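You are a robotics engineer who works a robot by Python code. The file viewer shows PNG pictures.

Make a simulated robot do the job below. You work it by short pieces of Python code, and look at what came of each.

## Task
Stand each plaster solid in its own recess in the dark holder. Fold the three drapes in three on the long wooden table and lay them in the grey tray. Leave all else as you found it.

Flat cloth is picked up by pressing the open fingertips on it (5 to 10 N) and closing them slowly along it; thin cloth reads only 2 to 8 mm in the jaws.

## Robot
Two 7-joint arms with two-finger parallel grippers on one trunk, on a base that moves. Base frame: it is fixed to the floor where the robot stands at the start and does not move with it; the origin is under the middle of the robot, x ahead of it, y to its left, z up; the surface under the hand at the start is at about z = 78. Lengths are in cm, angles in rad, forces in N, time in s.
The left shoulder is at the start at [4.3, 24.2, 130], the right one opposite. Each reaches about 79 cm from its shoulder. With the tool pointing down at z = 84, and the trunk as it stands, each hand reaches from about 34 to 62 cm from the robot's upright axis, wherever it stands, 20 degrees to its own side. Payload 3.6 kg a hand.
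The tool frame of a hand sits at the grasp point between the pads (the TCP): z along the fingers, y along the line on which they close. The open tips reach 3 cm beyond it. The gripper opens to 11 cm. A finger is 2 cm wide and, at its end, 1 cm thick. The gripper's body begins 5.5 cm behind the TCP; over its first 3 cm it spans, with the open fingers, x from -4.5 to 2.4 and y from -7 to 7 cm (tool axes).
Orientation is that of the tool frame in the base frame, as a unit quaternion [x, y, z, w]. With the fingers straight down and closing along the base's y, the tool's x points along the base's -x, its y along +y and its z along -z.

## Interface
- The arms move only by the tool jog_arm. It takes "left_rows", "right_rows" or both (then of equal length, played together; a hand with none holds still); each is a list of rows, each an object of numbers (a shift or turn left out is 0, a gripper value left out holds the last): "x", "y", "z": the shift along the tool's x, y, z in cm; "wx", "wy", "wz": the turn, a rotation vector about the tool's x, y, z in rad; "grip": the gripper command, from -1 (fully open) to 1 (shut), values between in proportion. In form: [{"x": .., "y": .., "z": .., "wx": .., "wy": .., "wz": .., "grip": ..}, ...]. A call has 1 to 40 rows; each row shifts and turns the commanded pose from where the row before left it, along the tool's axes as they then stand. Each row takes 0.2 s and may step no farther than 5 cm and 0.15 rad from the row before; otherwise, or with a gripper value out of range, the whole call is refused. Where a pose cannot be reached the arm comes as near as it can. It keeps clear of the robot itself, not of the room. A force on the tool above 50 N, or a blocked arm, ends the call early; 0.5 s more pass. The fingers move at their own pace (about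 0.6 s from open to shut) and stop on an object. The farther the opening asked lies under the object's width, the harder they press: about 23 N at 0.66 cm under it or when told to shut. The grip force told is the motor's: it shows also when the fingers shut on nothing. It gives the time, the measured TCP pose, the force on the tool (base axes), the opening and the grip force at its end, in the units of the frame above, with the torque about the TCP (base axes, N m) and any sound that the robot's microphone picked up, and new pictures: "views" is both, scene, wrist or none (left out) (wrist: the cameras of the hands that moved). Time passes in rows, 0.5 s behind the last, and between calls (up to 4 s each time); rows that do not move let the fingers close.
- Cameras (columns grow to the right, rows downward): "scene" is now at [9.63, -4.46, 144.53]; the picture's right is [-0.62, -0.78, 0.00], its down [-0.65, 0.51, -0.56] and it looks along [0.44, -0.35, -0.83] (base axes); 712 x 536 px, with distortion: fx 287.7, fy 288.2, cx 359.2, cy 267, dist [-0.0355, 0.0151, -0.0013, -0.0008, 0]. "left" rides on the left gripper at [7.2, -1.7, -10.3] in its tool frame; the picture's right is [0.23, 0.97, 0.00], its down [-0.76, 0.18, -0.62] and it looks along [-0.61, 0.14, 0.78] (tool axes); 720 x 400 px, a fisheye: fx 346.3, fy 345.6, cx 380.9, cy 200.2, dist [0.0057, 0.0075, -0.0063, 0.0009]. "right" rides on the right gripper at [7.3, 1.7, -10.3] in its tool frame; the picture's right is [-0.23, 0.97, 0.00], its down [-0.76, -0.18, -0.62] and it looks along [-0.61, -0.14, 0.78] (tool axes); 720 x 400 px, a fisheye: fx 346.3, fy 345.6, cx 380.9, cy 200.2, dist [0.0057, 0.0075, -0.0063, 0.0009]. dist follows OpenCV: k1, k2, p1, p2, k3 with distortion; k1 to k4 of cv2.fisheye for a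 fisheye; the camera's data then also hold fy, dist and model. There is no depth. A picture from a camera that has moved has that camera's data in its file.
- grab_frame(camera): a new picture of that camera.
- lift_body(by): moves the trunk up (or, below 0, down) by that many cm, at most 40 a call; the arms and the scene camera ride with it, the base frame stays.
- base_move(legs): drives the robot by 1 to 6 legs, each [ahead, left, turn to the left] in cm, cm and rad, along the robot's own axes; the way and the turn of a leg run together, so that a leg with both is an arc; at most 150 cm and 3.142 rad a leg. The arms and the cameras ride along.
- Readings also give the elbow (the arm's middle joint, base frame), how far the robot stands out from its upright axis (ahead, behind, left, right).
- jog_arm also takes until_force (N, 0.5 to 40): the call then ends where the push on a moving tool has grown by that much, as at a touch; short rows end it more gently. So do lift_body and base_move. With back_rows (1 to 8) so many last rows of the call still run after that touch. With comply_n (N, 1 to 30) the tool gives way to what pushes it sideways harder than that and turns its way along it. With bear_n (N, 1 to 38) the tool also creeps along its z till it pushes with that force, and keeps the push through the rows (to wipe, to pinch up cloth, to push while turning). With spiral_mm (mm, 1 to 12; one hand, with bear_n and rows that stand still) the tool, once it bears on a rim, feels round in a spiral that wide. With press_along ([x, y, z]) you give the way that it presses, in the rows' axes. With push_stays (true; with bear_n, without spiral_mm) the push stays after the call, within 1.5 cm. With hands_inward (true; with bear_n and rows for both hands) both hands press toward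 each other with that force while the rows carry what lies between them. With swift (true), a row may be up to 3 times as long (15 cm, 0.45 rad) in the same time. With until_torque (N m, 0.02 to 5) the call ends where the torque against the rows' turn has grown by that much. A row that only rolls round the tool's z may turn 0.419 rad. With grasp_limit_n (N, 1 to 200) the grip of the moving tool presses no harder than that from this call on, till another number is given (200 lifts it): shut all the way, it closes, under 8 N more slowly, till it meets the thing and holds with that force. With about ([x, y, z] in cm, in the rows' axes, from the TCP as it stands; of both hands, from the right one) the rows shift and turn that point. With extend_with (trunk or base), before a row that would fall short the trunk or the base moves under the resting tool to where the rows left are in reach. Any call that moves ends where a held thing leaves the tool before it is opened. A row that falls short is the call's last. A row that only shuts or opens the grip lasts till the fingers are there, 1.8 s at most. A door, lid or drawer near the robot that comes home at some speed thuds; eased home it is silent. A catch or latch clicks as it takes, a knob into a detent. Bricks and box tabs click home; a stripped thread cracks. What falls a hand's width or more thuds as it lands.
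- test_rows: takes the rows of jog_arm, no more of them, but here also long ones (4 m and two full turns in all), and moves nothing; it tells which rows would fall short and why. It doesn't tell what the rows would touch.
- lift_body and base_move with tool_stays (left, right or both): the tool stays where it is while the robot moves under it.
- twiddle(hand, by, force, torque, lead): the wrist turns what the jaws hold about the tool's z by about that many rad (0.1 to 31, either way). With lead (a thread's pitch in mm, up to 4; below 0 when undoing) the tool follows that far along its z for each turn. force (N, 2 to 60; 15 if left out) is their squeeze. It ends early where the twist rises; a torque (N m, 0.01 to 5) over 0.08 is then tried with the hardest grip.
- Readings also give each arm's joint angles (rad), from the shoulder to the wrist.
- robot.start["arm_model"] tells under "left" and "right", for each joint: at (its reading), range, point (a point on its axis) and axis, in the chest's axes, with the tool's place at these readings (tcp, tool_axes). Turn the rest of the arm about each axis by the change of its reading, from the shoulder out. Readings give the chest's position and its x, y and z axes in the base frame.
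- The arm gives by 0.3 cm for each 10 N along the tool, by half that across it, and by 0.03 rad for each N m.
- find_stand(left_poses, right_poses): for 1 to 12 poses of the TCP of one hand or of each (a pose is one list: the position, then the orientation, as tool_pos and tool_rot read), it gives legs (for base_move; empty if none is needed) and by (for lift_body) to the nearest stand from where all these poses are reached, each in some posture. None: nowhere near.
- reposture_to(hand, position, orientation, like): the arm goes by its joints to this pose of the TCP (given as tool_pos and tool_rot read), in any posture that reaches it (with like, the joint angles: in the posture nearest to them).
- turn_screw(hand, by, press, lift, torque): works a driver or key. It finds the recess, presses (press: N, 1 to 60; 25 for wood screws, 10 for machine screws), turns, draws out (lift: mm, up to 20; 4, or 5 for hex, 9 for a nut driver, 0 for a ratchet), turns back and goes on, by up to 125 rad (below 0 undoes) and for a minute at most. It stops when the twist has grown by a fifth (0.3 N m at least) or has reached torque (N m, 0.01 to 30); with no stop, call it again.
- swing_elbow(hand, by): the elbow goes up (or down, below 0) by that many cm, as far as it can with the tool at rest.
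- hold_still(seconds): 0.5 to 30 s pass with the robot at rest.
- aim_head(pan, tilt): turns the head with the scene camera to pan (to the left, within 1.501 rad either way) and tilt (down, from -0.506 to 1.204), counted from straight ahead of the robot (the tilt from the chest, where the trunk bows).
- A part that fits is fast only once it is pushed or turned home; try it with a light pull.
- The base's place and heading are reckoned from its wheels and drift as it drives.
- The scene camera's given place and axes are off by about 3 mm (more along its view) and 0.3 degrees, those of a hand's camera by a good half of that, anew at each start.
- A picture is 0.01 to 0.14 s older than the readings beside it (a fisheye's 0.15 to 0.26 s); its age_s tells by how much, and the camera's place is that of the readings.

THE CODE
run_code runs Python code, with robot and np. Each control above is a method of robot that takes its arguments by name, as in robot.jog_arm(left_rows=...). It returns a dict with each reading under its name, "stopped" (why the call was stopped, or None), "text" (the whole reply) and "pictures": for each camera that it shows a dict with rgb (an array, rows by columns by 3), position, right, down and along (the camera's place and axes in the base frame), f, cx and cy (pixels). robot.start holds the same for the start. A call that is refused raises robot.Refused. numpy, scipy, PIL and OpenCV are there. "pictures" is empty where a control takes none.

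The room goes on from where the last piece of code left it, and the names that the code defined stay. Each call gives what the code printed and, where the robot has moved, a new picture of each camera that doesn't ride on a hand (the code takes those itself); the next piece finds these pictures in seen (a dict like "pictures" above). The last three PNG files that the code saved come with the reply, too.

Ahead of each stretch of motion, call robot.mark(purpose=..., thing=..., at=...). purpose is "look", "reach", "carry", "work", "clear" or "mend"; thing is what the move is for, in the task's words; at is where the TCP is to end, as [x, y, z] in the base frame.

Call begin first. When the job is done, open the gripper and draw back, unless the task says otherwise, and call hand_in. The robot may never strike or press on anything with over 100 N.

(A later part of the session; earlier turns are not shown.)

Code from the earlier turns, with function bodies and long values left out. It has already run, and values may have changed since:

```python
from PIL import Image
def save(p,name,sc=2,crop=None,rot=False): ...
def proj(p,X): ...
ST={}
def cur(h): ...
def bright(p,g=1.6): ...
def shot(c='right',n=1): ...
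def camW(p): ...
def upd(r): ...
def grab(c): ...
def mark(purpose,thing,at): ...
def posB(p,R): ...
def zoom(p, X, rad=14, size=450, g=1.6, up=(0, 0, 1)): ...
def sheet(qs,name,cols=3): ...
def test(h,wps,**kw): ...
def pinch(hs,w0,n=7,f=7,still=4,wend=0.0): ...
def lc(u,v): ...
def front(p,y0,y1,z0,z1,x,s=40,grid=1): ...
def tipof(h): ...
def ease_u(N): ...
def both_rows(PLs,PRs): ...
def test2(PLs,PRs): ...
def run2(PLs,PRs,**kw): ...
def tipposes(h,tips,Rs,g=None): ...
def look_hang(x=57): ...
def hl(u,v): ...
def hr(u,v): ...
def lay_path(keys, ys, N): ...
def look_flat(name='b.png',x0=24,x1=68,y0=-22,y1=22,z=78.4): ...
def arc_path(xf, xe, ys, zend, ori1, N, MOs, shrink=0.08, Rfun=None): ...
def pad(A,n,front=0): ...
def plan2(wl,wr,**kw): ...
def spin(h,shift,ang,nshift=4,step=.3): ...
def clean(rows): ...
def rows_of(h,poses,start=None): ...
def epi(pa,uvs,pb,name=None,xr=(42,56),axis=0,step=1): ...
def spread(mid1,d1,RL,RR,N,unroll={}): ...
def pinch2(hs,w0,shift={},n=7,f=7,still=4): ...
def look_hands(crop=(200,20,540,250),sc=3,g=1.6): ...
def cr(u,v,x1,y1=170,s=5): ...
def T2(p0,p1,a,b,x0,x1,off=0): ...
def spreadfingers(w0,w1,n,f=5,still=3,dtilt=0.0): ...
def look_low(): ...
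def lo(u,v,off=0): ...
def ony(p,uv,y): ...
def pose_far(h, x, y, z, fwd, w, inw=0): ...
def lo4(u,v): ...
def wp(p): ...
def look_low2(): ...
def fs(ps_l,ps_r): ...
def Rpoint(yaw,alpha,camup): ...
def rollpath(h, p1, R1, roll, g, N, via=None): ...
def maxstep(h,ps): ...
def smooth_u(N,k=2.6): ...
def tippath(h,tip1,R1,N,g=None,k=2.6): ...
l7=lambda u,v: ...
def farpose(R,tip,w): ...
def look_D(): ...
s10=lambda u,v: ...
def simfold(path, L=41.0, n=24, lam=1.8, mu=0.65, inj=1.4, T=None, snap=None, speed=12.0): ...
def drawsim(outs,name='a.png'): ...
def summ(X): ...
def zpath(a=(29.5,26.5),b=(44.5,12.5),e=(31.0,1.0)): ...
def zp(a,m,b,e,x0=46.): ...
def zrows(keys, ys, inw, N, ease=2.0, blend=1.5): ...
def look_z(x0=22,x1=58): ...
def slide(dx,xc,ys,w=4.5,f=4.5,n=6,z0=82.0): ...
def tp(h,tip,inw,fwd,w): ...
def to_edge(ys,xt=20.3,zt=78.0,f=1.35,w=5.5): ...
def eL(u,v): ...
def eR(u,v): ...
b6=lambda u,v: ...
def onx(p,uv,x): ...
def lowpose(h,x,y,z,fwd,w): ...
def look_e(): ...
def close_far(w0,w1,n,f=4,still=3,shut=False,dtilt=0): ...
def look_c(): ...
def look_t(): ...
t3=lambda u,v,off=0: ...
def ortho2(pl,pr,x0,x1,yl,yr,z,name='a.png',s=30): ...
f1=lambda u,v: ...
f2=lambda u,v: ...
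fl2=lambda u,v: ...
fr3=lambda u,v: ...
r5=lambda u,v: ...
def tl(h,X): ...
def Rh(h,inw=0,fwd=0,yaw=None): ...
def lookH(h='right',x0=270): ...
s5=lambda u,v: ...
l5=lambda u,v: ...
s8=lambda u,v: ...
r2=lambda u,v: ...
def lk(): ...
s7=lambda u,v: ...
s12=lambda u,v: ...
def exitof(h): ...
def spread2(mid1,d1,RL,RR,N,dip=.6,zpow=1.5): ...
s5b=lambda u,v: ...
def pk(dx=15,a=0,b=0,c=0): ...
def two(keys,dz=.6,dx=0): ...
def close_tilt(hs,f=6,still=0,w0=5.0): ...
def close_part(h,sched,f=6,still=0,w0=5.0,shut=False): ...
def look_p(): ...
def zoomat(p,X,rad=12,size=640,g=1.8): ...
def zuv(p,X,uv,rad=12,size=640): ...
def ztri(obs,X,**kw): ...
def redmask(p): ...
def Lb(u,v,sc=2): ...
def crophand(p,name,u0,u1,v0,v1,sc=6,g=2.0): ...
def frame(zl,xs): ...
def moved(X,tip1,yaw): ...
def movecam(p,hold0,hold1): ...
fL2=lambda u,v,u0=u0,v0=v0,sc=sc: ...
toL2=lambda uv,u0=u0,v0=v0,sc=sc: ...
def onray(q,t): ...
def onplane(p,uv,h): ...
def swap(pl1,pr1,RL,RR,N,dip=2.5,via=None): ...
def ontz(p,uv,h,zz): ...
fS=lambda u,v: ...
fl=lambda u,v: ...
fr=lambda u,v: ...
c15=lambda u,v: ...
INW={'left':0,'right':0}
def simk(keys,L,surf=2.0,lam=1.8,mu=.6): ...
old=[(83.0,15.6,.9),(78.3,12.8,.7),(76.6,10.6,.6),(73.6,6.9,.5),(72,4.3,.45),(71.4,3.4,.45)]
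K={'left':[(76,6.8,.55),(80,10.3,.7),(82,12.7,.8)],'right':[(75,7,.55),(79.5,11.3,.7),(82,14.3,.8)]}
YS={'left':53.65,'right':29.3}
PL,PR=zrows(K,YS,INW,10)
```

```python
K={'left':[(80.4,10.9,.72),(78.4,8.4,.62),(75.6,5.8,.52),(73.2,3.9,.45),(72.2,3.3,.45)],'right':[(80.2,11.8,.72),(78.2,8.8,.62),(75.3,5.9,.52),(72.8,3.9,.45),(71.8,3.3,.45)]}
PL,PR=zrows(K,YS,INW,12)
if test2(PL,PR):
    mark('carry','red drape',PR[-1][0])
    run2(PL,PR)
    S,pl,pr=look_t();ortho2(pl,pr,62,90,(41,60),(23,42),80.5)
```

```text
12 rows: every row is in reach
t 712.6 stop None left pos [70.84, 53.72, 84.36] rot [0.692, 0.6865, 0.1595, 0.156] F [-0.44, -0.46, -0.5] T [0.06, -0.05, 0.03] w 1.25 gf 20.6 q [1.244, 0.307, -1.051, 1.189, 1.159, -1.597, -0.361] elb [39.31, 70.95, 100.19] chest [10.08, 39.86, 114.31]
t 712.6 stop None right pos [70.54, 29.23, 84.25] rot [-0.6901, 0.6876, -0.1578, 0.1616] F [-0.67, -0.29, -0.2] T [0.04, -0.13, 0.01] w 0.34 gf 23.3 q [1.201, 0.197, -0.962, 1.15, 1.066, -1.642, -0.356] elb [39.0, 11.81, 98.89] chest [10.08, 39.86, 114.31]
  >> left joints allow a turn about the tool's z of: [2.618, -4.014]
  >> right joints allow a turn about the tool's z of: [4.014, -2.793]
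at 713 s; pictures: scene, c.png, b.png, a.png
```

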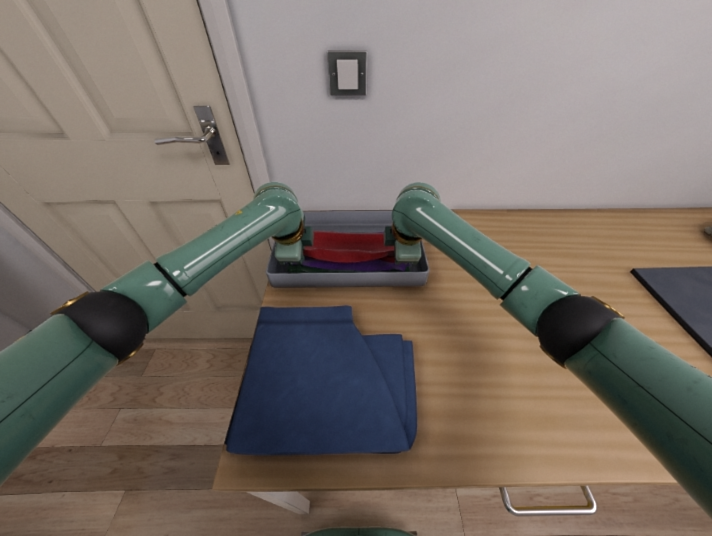

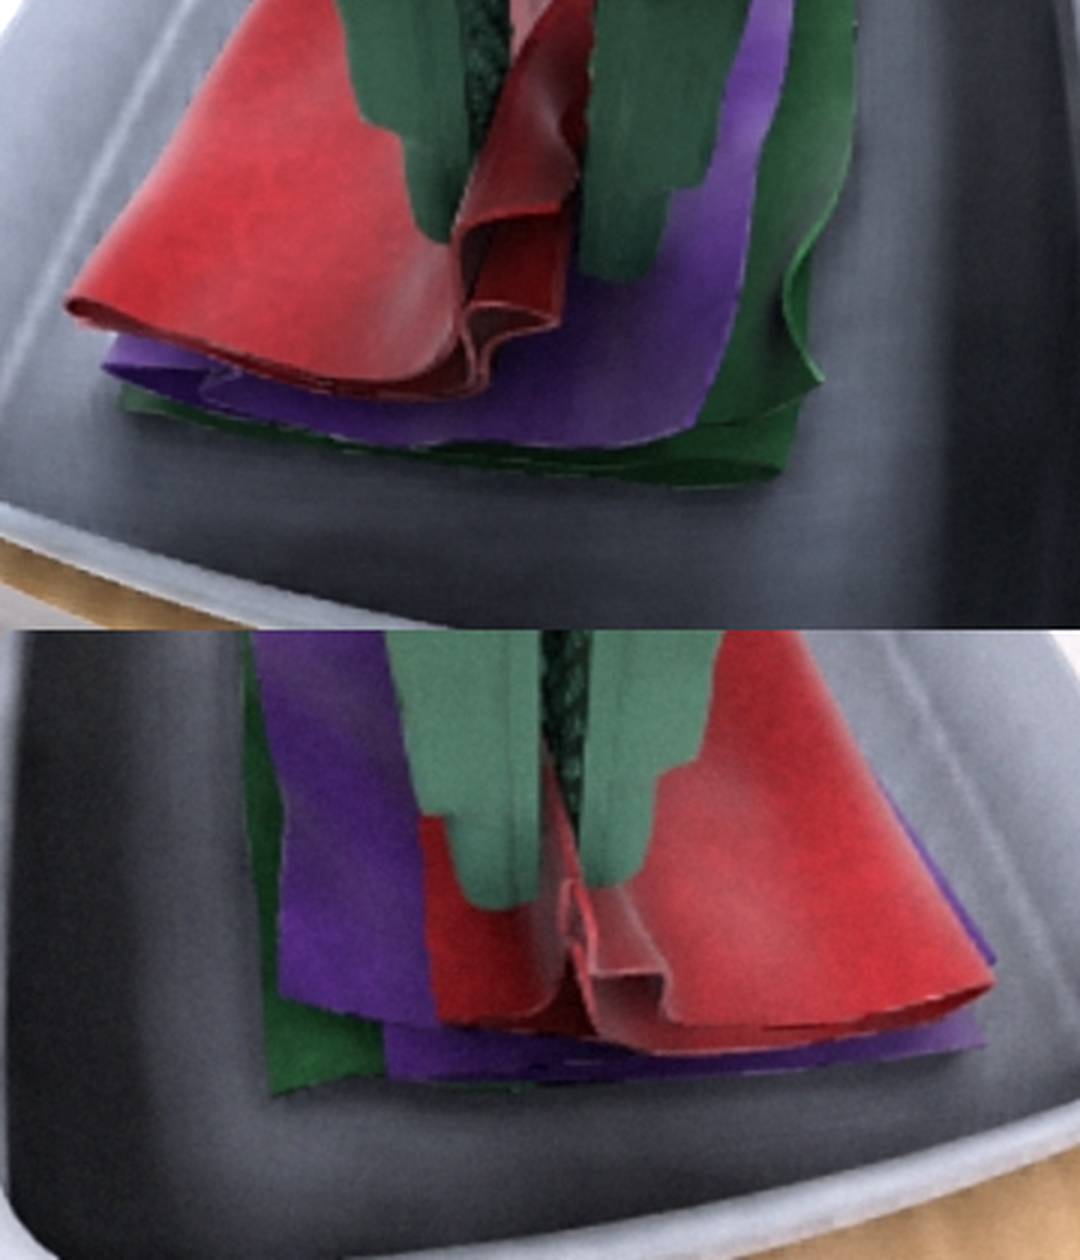

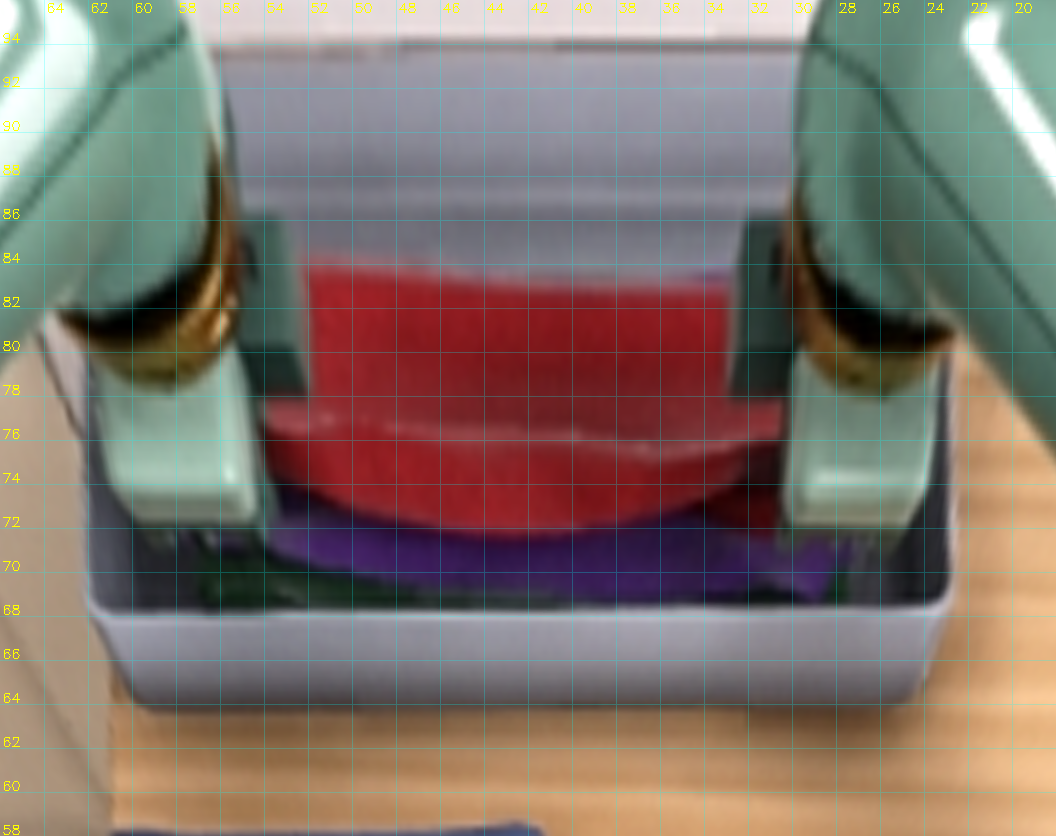

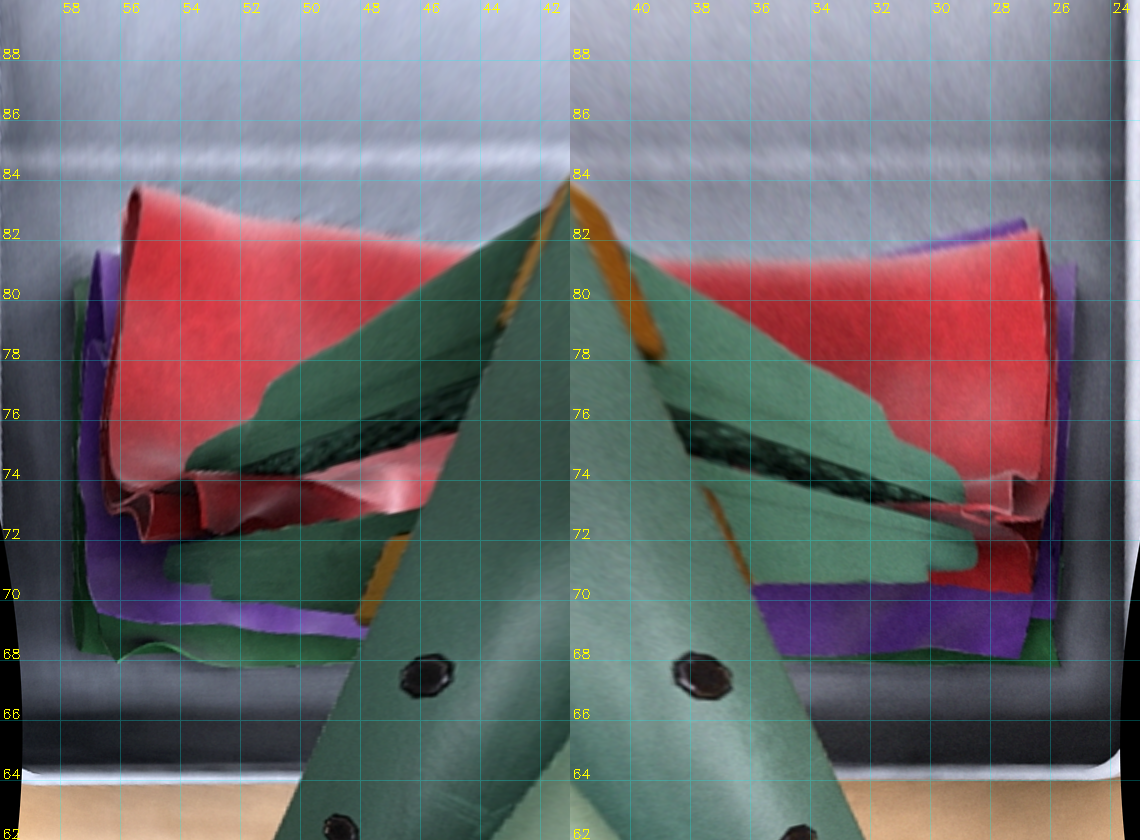

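```python
out={}
for h in('left','right'):
    p,R=cur(h);yd=R.apply([0,1,0]);yd*=np.sign(yd[0]);w0=ST[h+'_gripper_width'];f0=tipof(h)+yd*w0/2;q=[]
    for w,fw,dz,dx in((1.7 if h=='left' else 1.3,.43,.05,0),(2.4,.38,.25,-.2),(3.3,.31,.55,-.5),(4.0,.25,1.0,-.8),(4.2,.22,2.0,-1.0),(4.2,.22,4,-1.1),(4.2,.22,6.5,-1.2),(4.2,.22,8.3,-1.3),(4.2,.22,9,-1.3)):
        q.append(pose_far(h,f0[0]+dx,f0[1],f0[2]+dz,fw,w))
    out[h]=q
if test2(out['left'],out['right']):
    mark('clear','red drape',out['right'][-1][0])
    run2(out['left'],out['right'])
    S,pl,pr=look_t();ortho2(pl,pr,62,90,(41,60),(23,42),80.7)
    Image.fromarray(np.vstack([bright(pl,1.6)['rgb'][::-1,::-1],bright(pr,1.6)['rgb'][::-1,::-1]])).resize((1260,1400),Image.LANCZOS).save('c.png')
```

```text
9 rows: every row is in reach
t 714.9 stop None left pos [68.81, 53.77, 93.34] rot [0.7018, 0.7041, 0.0752, 0.0783] F [-0.62, -0.69, -0.5] T [0.1, -0.07, 0.03] w 4.03 gf 0.0 q [1.422, 0.274, -0.977, 1.148, 1.614, -2.073, -0.19] elb [41.56, 70.02, 105.29] chest [10.08, 39.87, 114.31]
t 714.9 stop None right pos [68.0, 29.25, 93.07] rot [-0.7029, 0.7026, -0.0791, 0.0773] F [-0.4, -0.05, 0.0] T [0.01, -0.06, -0.01] w 4.06 gf 0.1 q [1.36, 0.152, -0.859, 1.136, 1.513, -2.18, -0.138] elb [41.26, 13.03, 103.49] chest [10.08, 39.87, 114.31]
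  >> left joints allow a turn about the tool's z of: [2.793, -3.142]
  >> right joints allow a turn about the tool's z of: [3.142, -2.793]
at 715 s; pictures: scene, b.png, a.png, c.png
```

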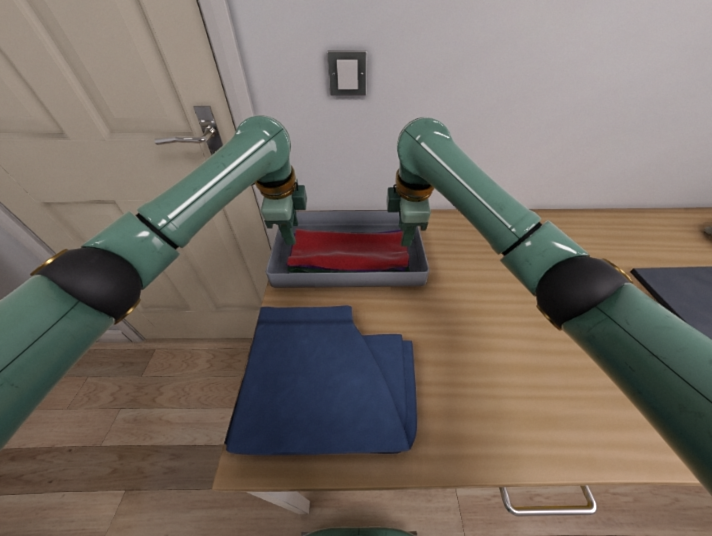

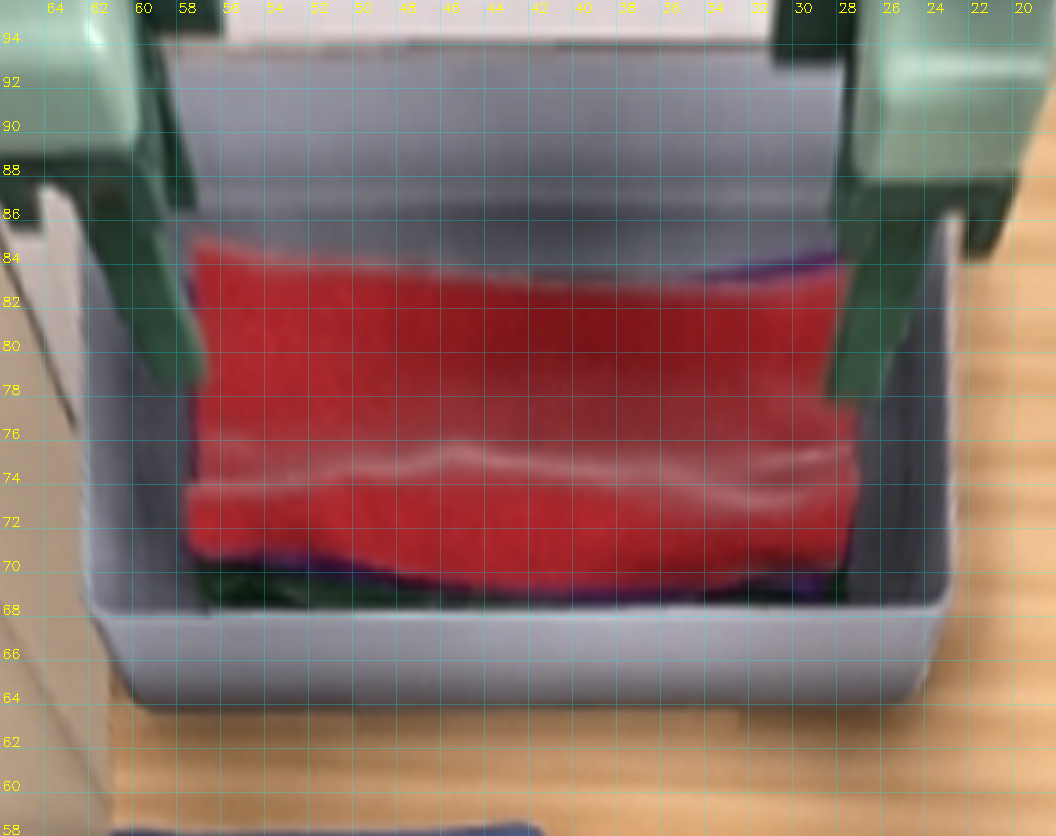

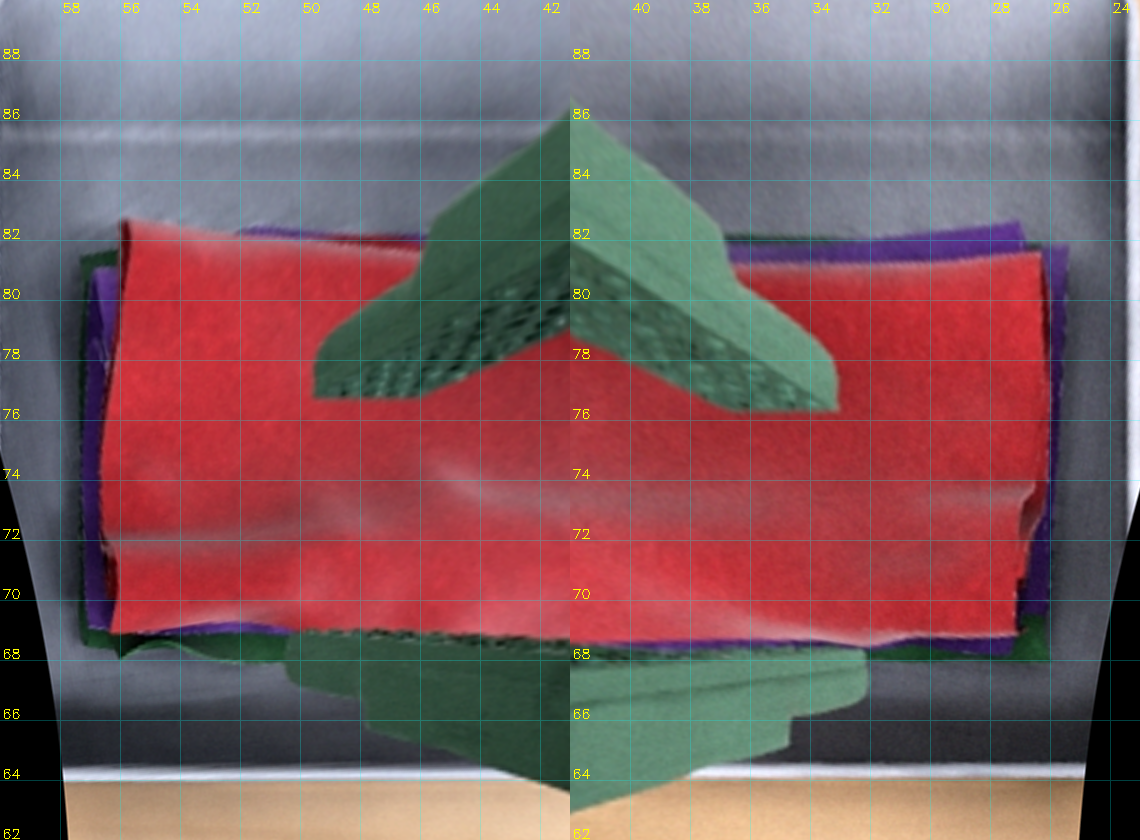

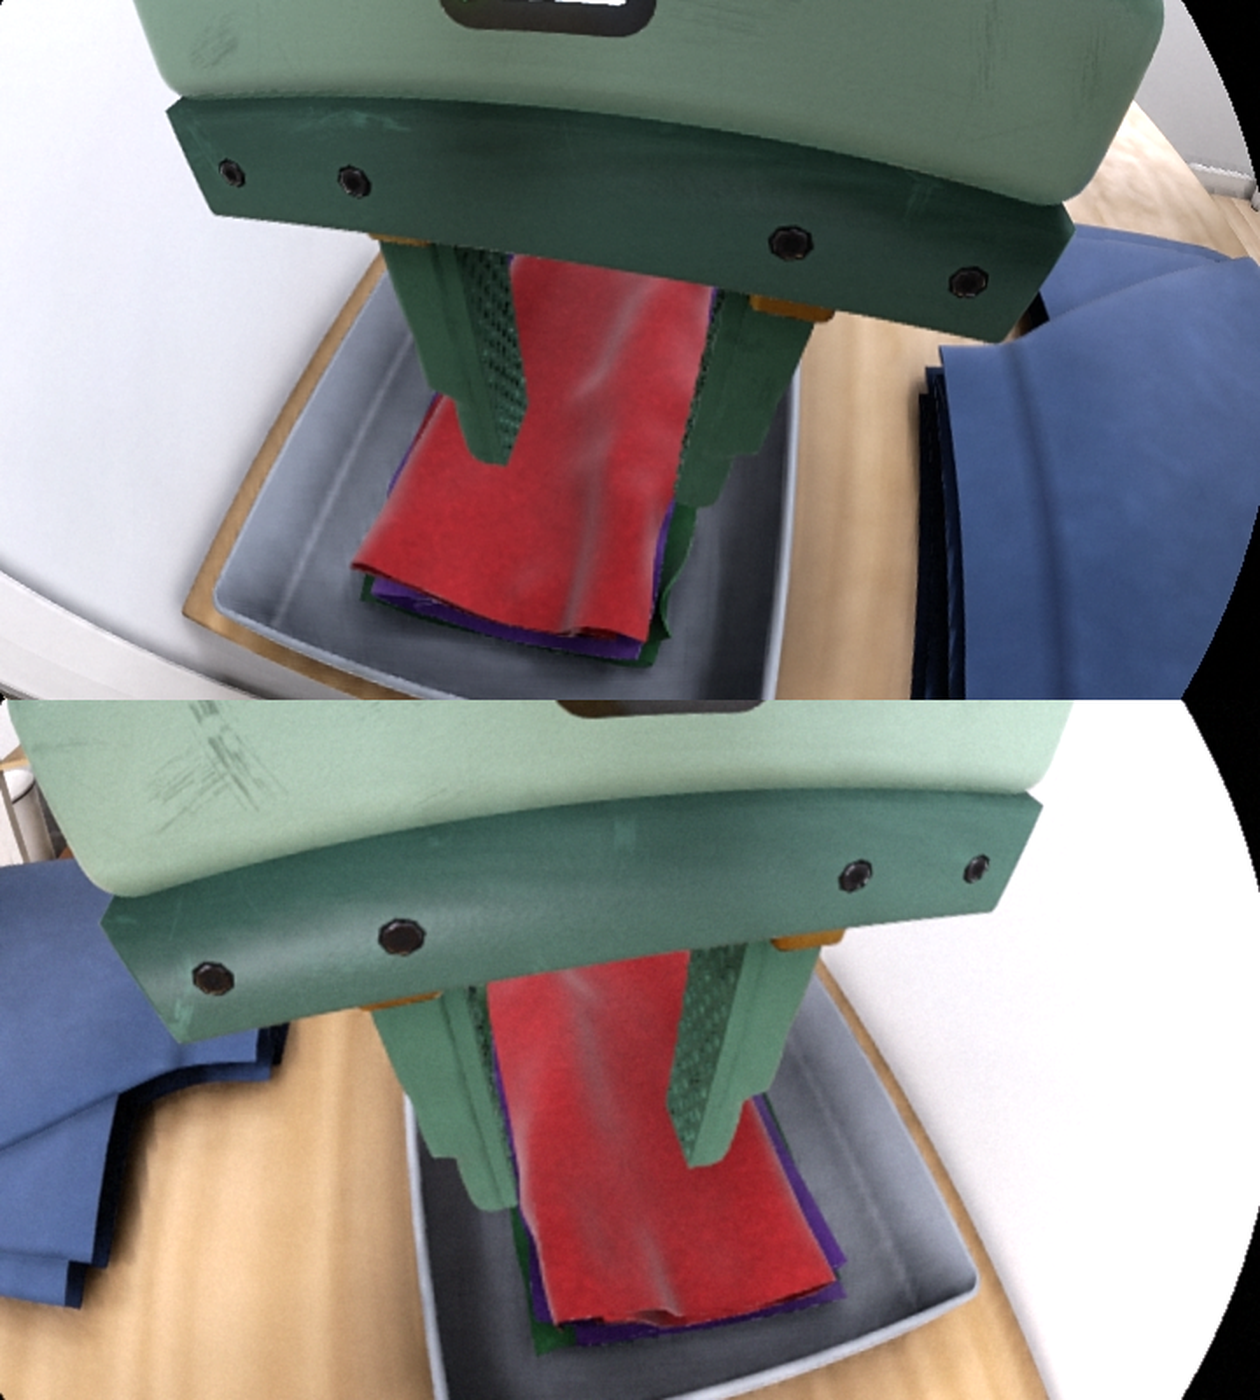

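```python
pl=shot('left',8);pr=shot('right',8)
crophand(pl,'a.png',190,400,300,395,7,2.6);crophand(pr,'c.png',290,500,300,395,7,2.4)
```

```text
at 715 s; pictures: a.png, c.png
```

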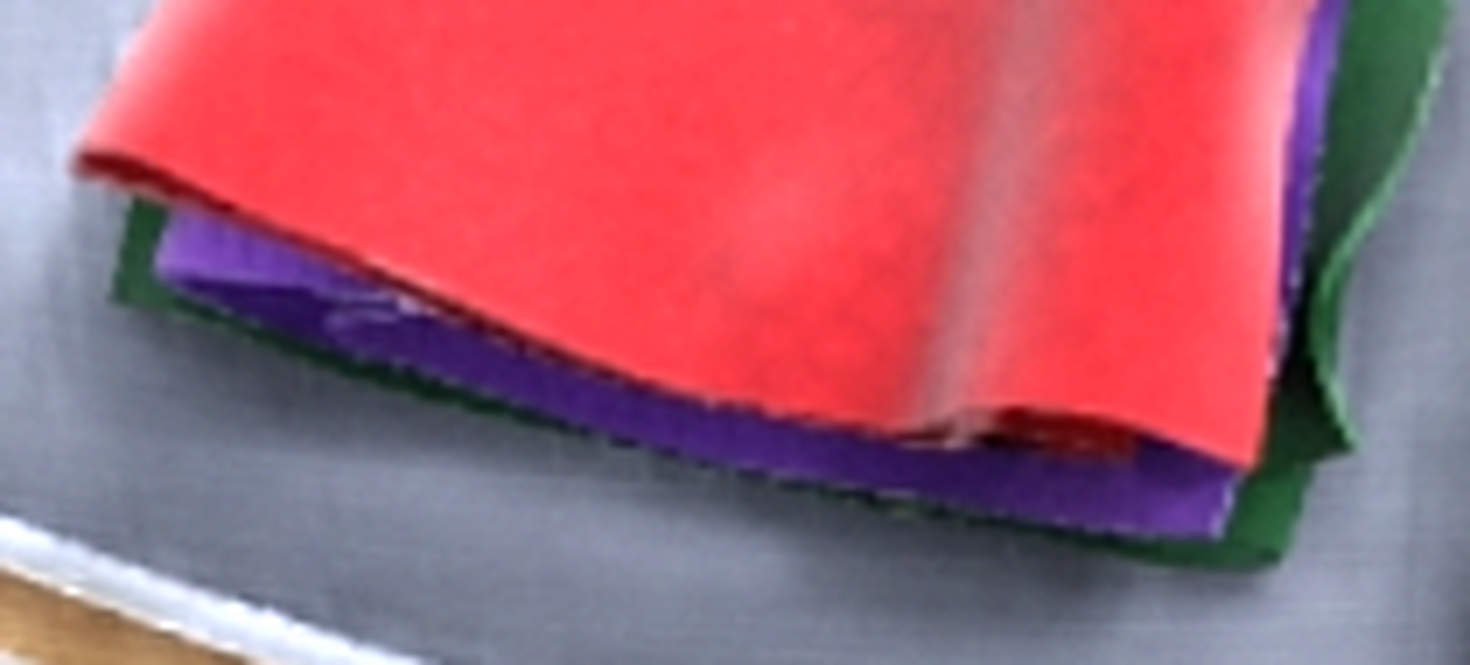

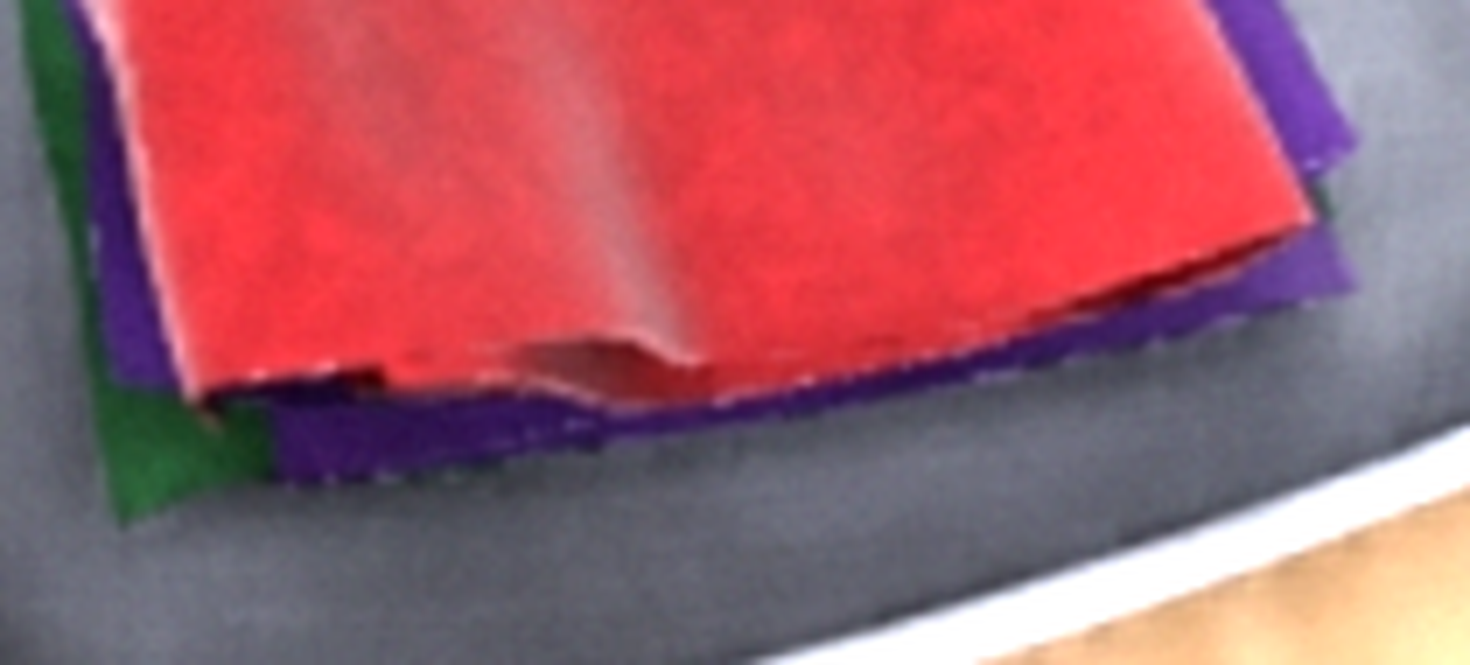

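```python
PL,PR=plan2([([50,60,104],Rh('left',0,.25),-1.0)],[([50,20,104],Rh('right',0,.25),-1.0)],v=3)
if test2(PL,PR):
    mark('clear','red drape',PR[-1][0])
    run2(PL,PR)
S_fin=shot('scene',6);save(bright(S_fin,1.5),'a.png',2)
mark('look','dark holder',cur('right')[0])
r=upd(robot.aim_head(pan=-1.0,tilt=.55))
S2_fin=shot('scene',8);c=proj(S2_fin,[55,-75,81])[0].astype(int);print(c)
save(bright(S2_fin,1.4),'b.png',7,crop=(c[0]-90,c[1]-60,c[0]+90,c[1]+60))
```

```text
10 rows: every row is in reach
t 717.3 stop None left pos [49.87, 59.99, 103.97] rot [0.7008, 0.7019, 0.09, 0.0903] F [-0.37, -0.25, -0.3] T [0.04, -0.05, 0.01] w 10.97 gf 0.0 q [1.651, 0.838, -1.145, 2.128, 2.279, -2.3, 0.497] elb [34.96, 85.3, 112.68] chest [9.98, 39.9, 114.36]
t 717.3 stop None right pos [49.96, 20.02, 104.07] rot [-0.7027, 0.7006, -0.0874, 0.0878] F [-0.31, 0.06, 0.2] T [-0.01, -0.03, -0.01] w 10.76 gf 0.1 q [1.576, 0.785, -1.049, 2.108, 2.335, -2.429, 0.571] elb [35.4, -4.69, 111.11] chest [9.98, 39.9, 114.36]
  >> left joints allow a turn about the tool's z of: [3.84, -2.793]
  >> right joints allow a turn about the tool's z of: [2.793, -3.84]
[420 232]
at 719 s; pictures: scene, a.png, b.png
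```

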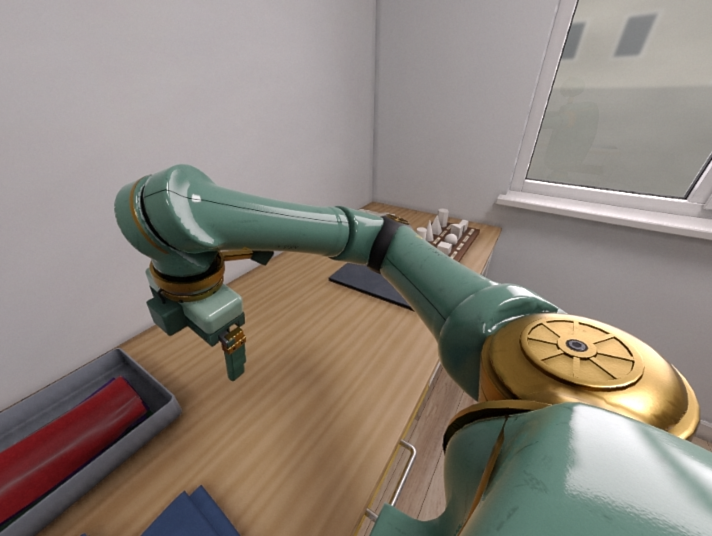

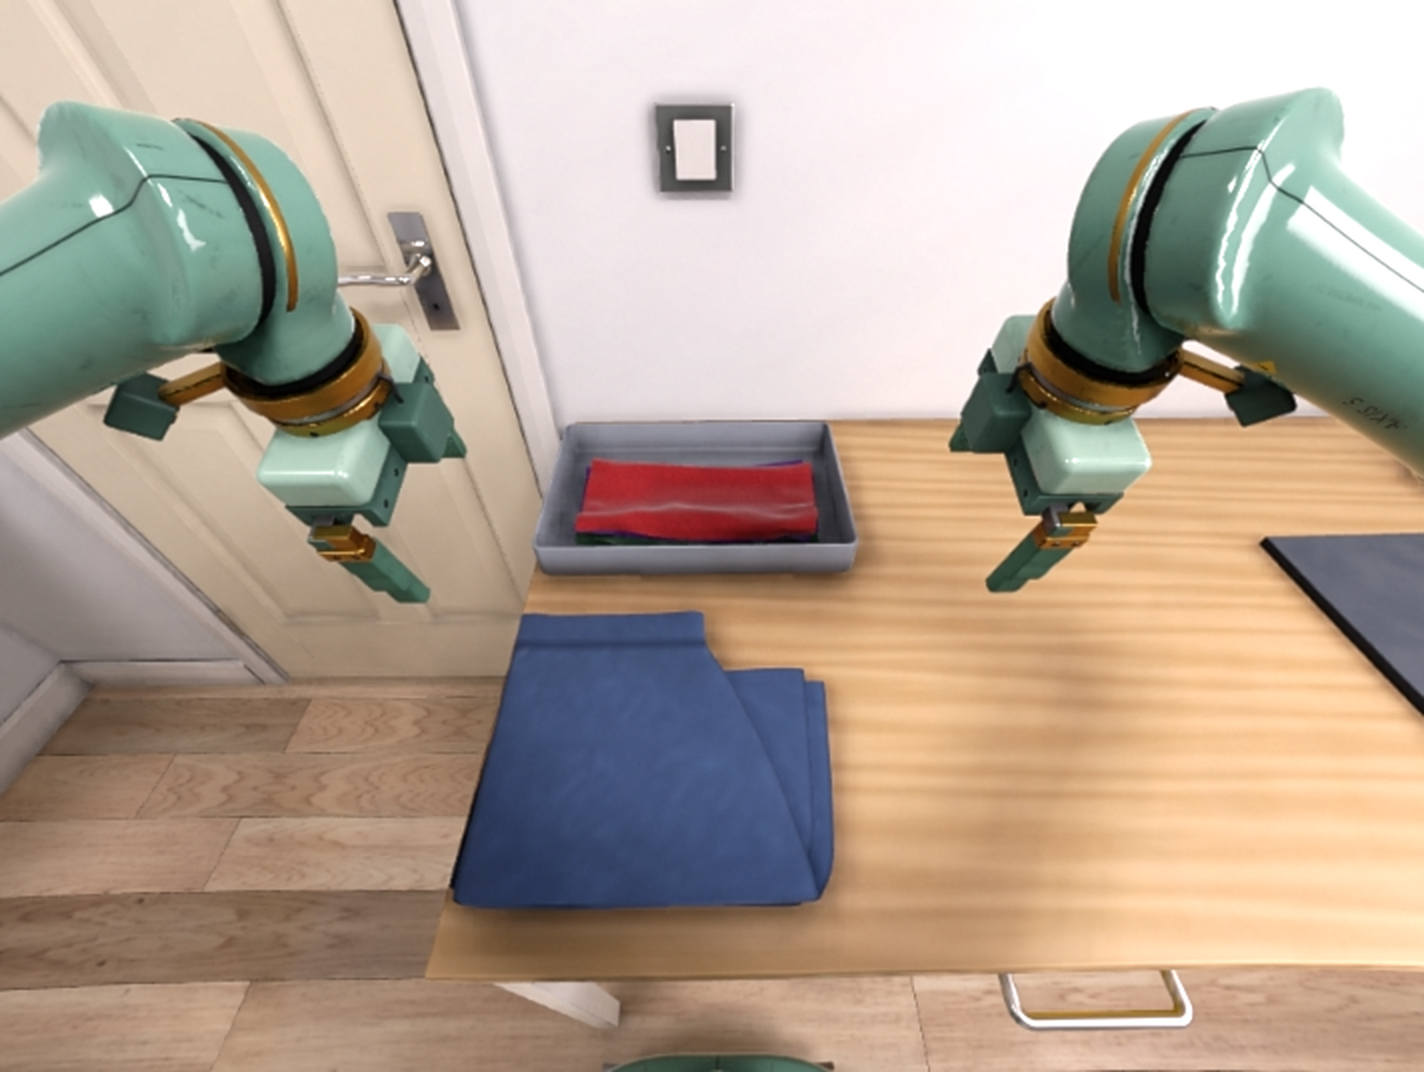

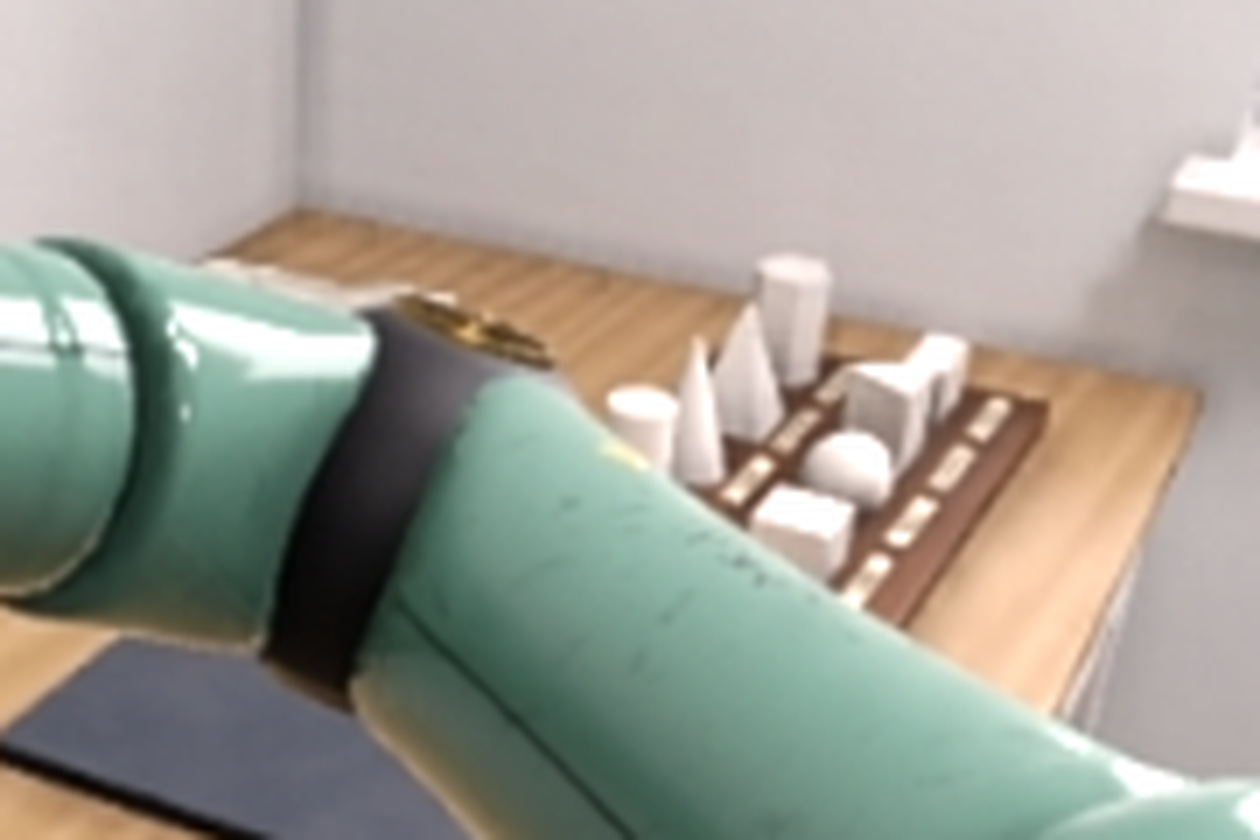

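Request:
hand_in()

```text
Handed in.
```

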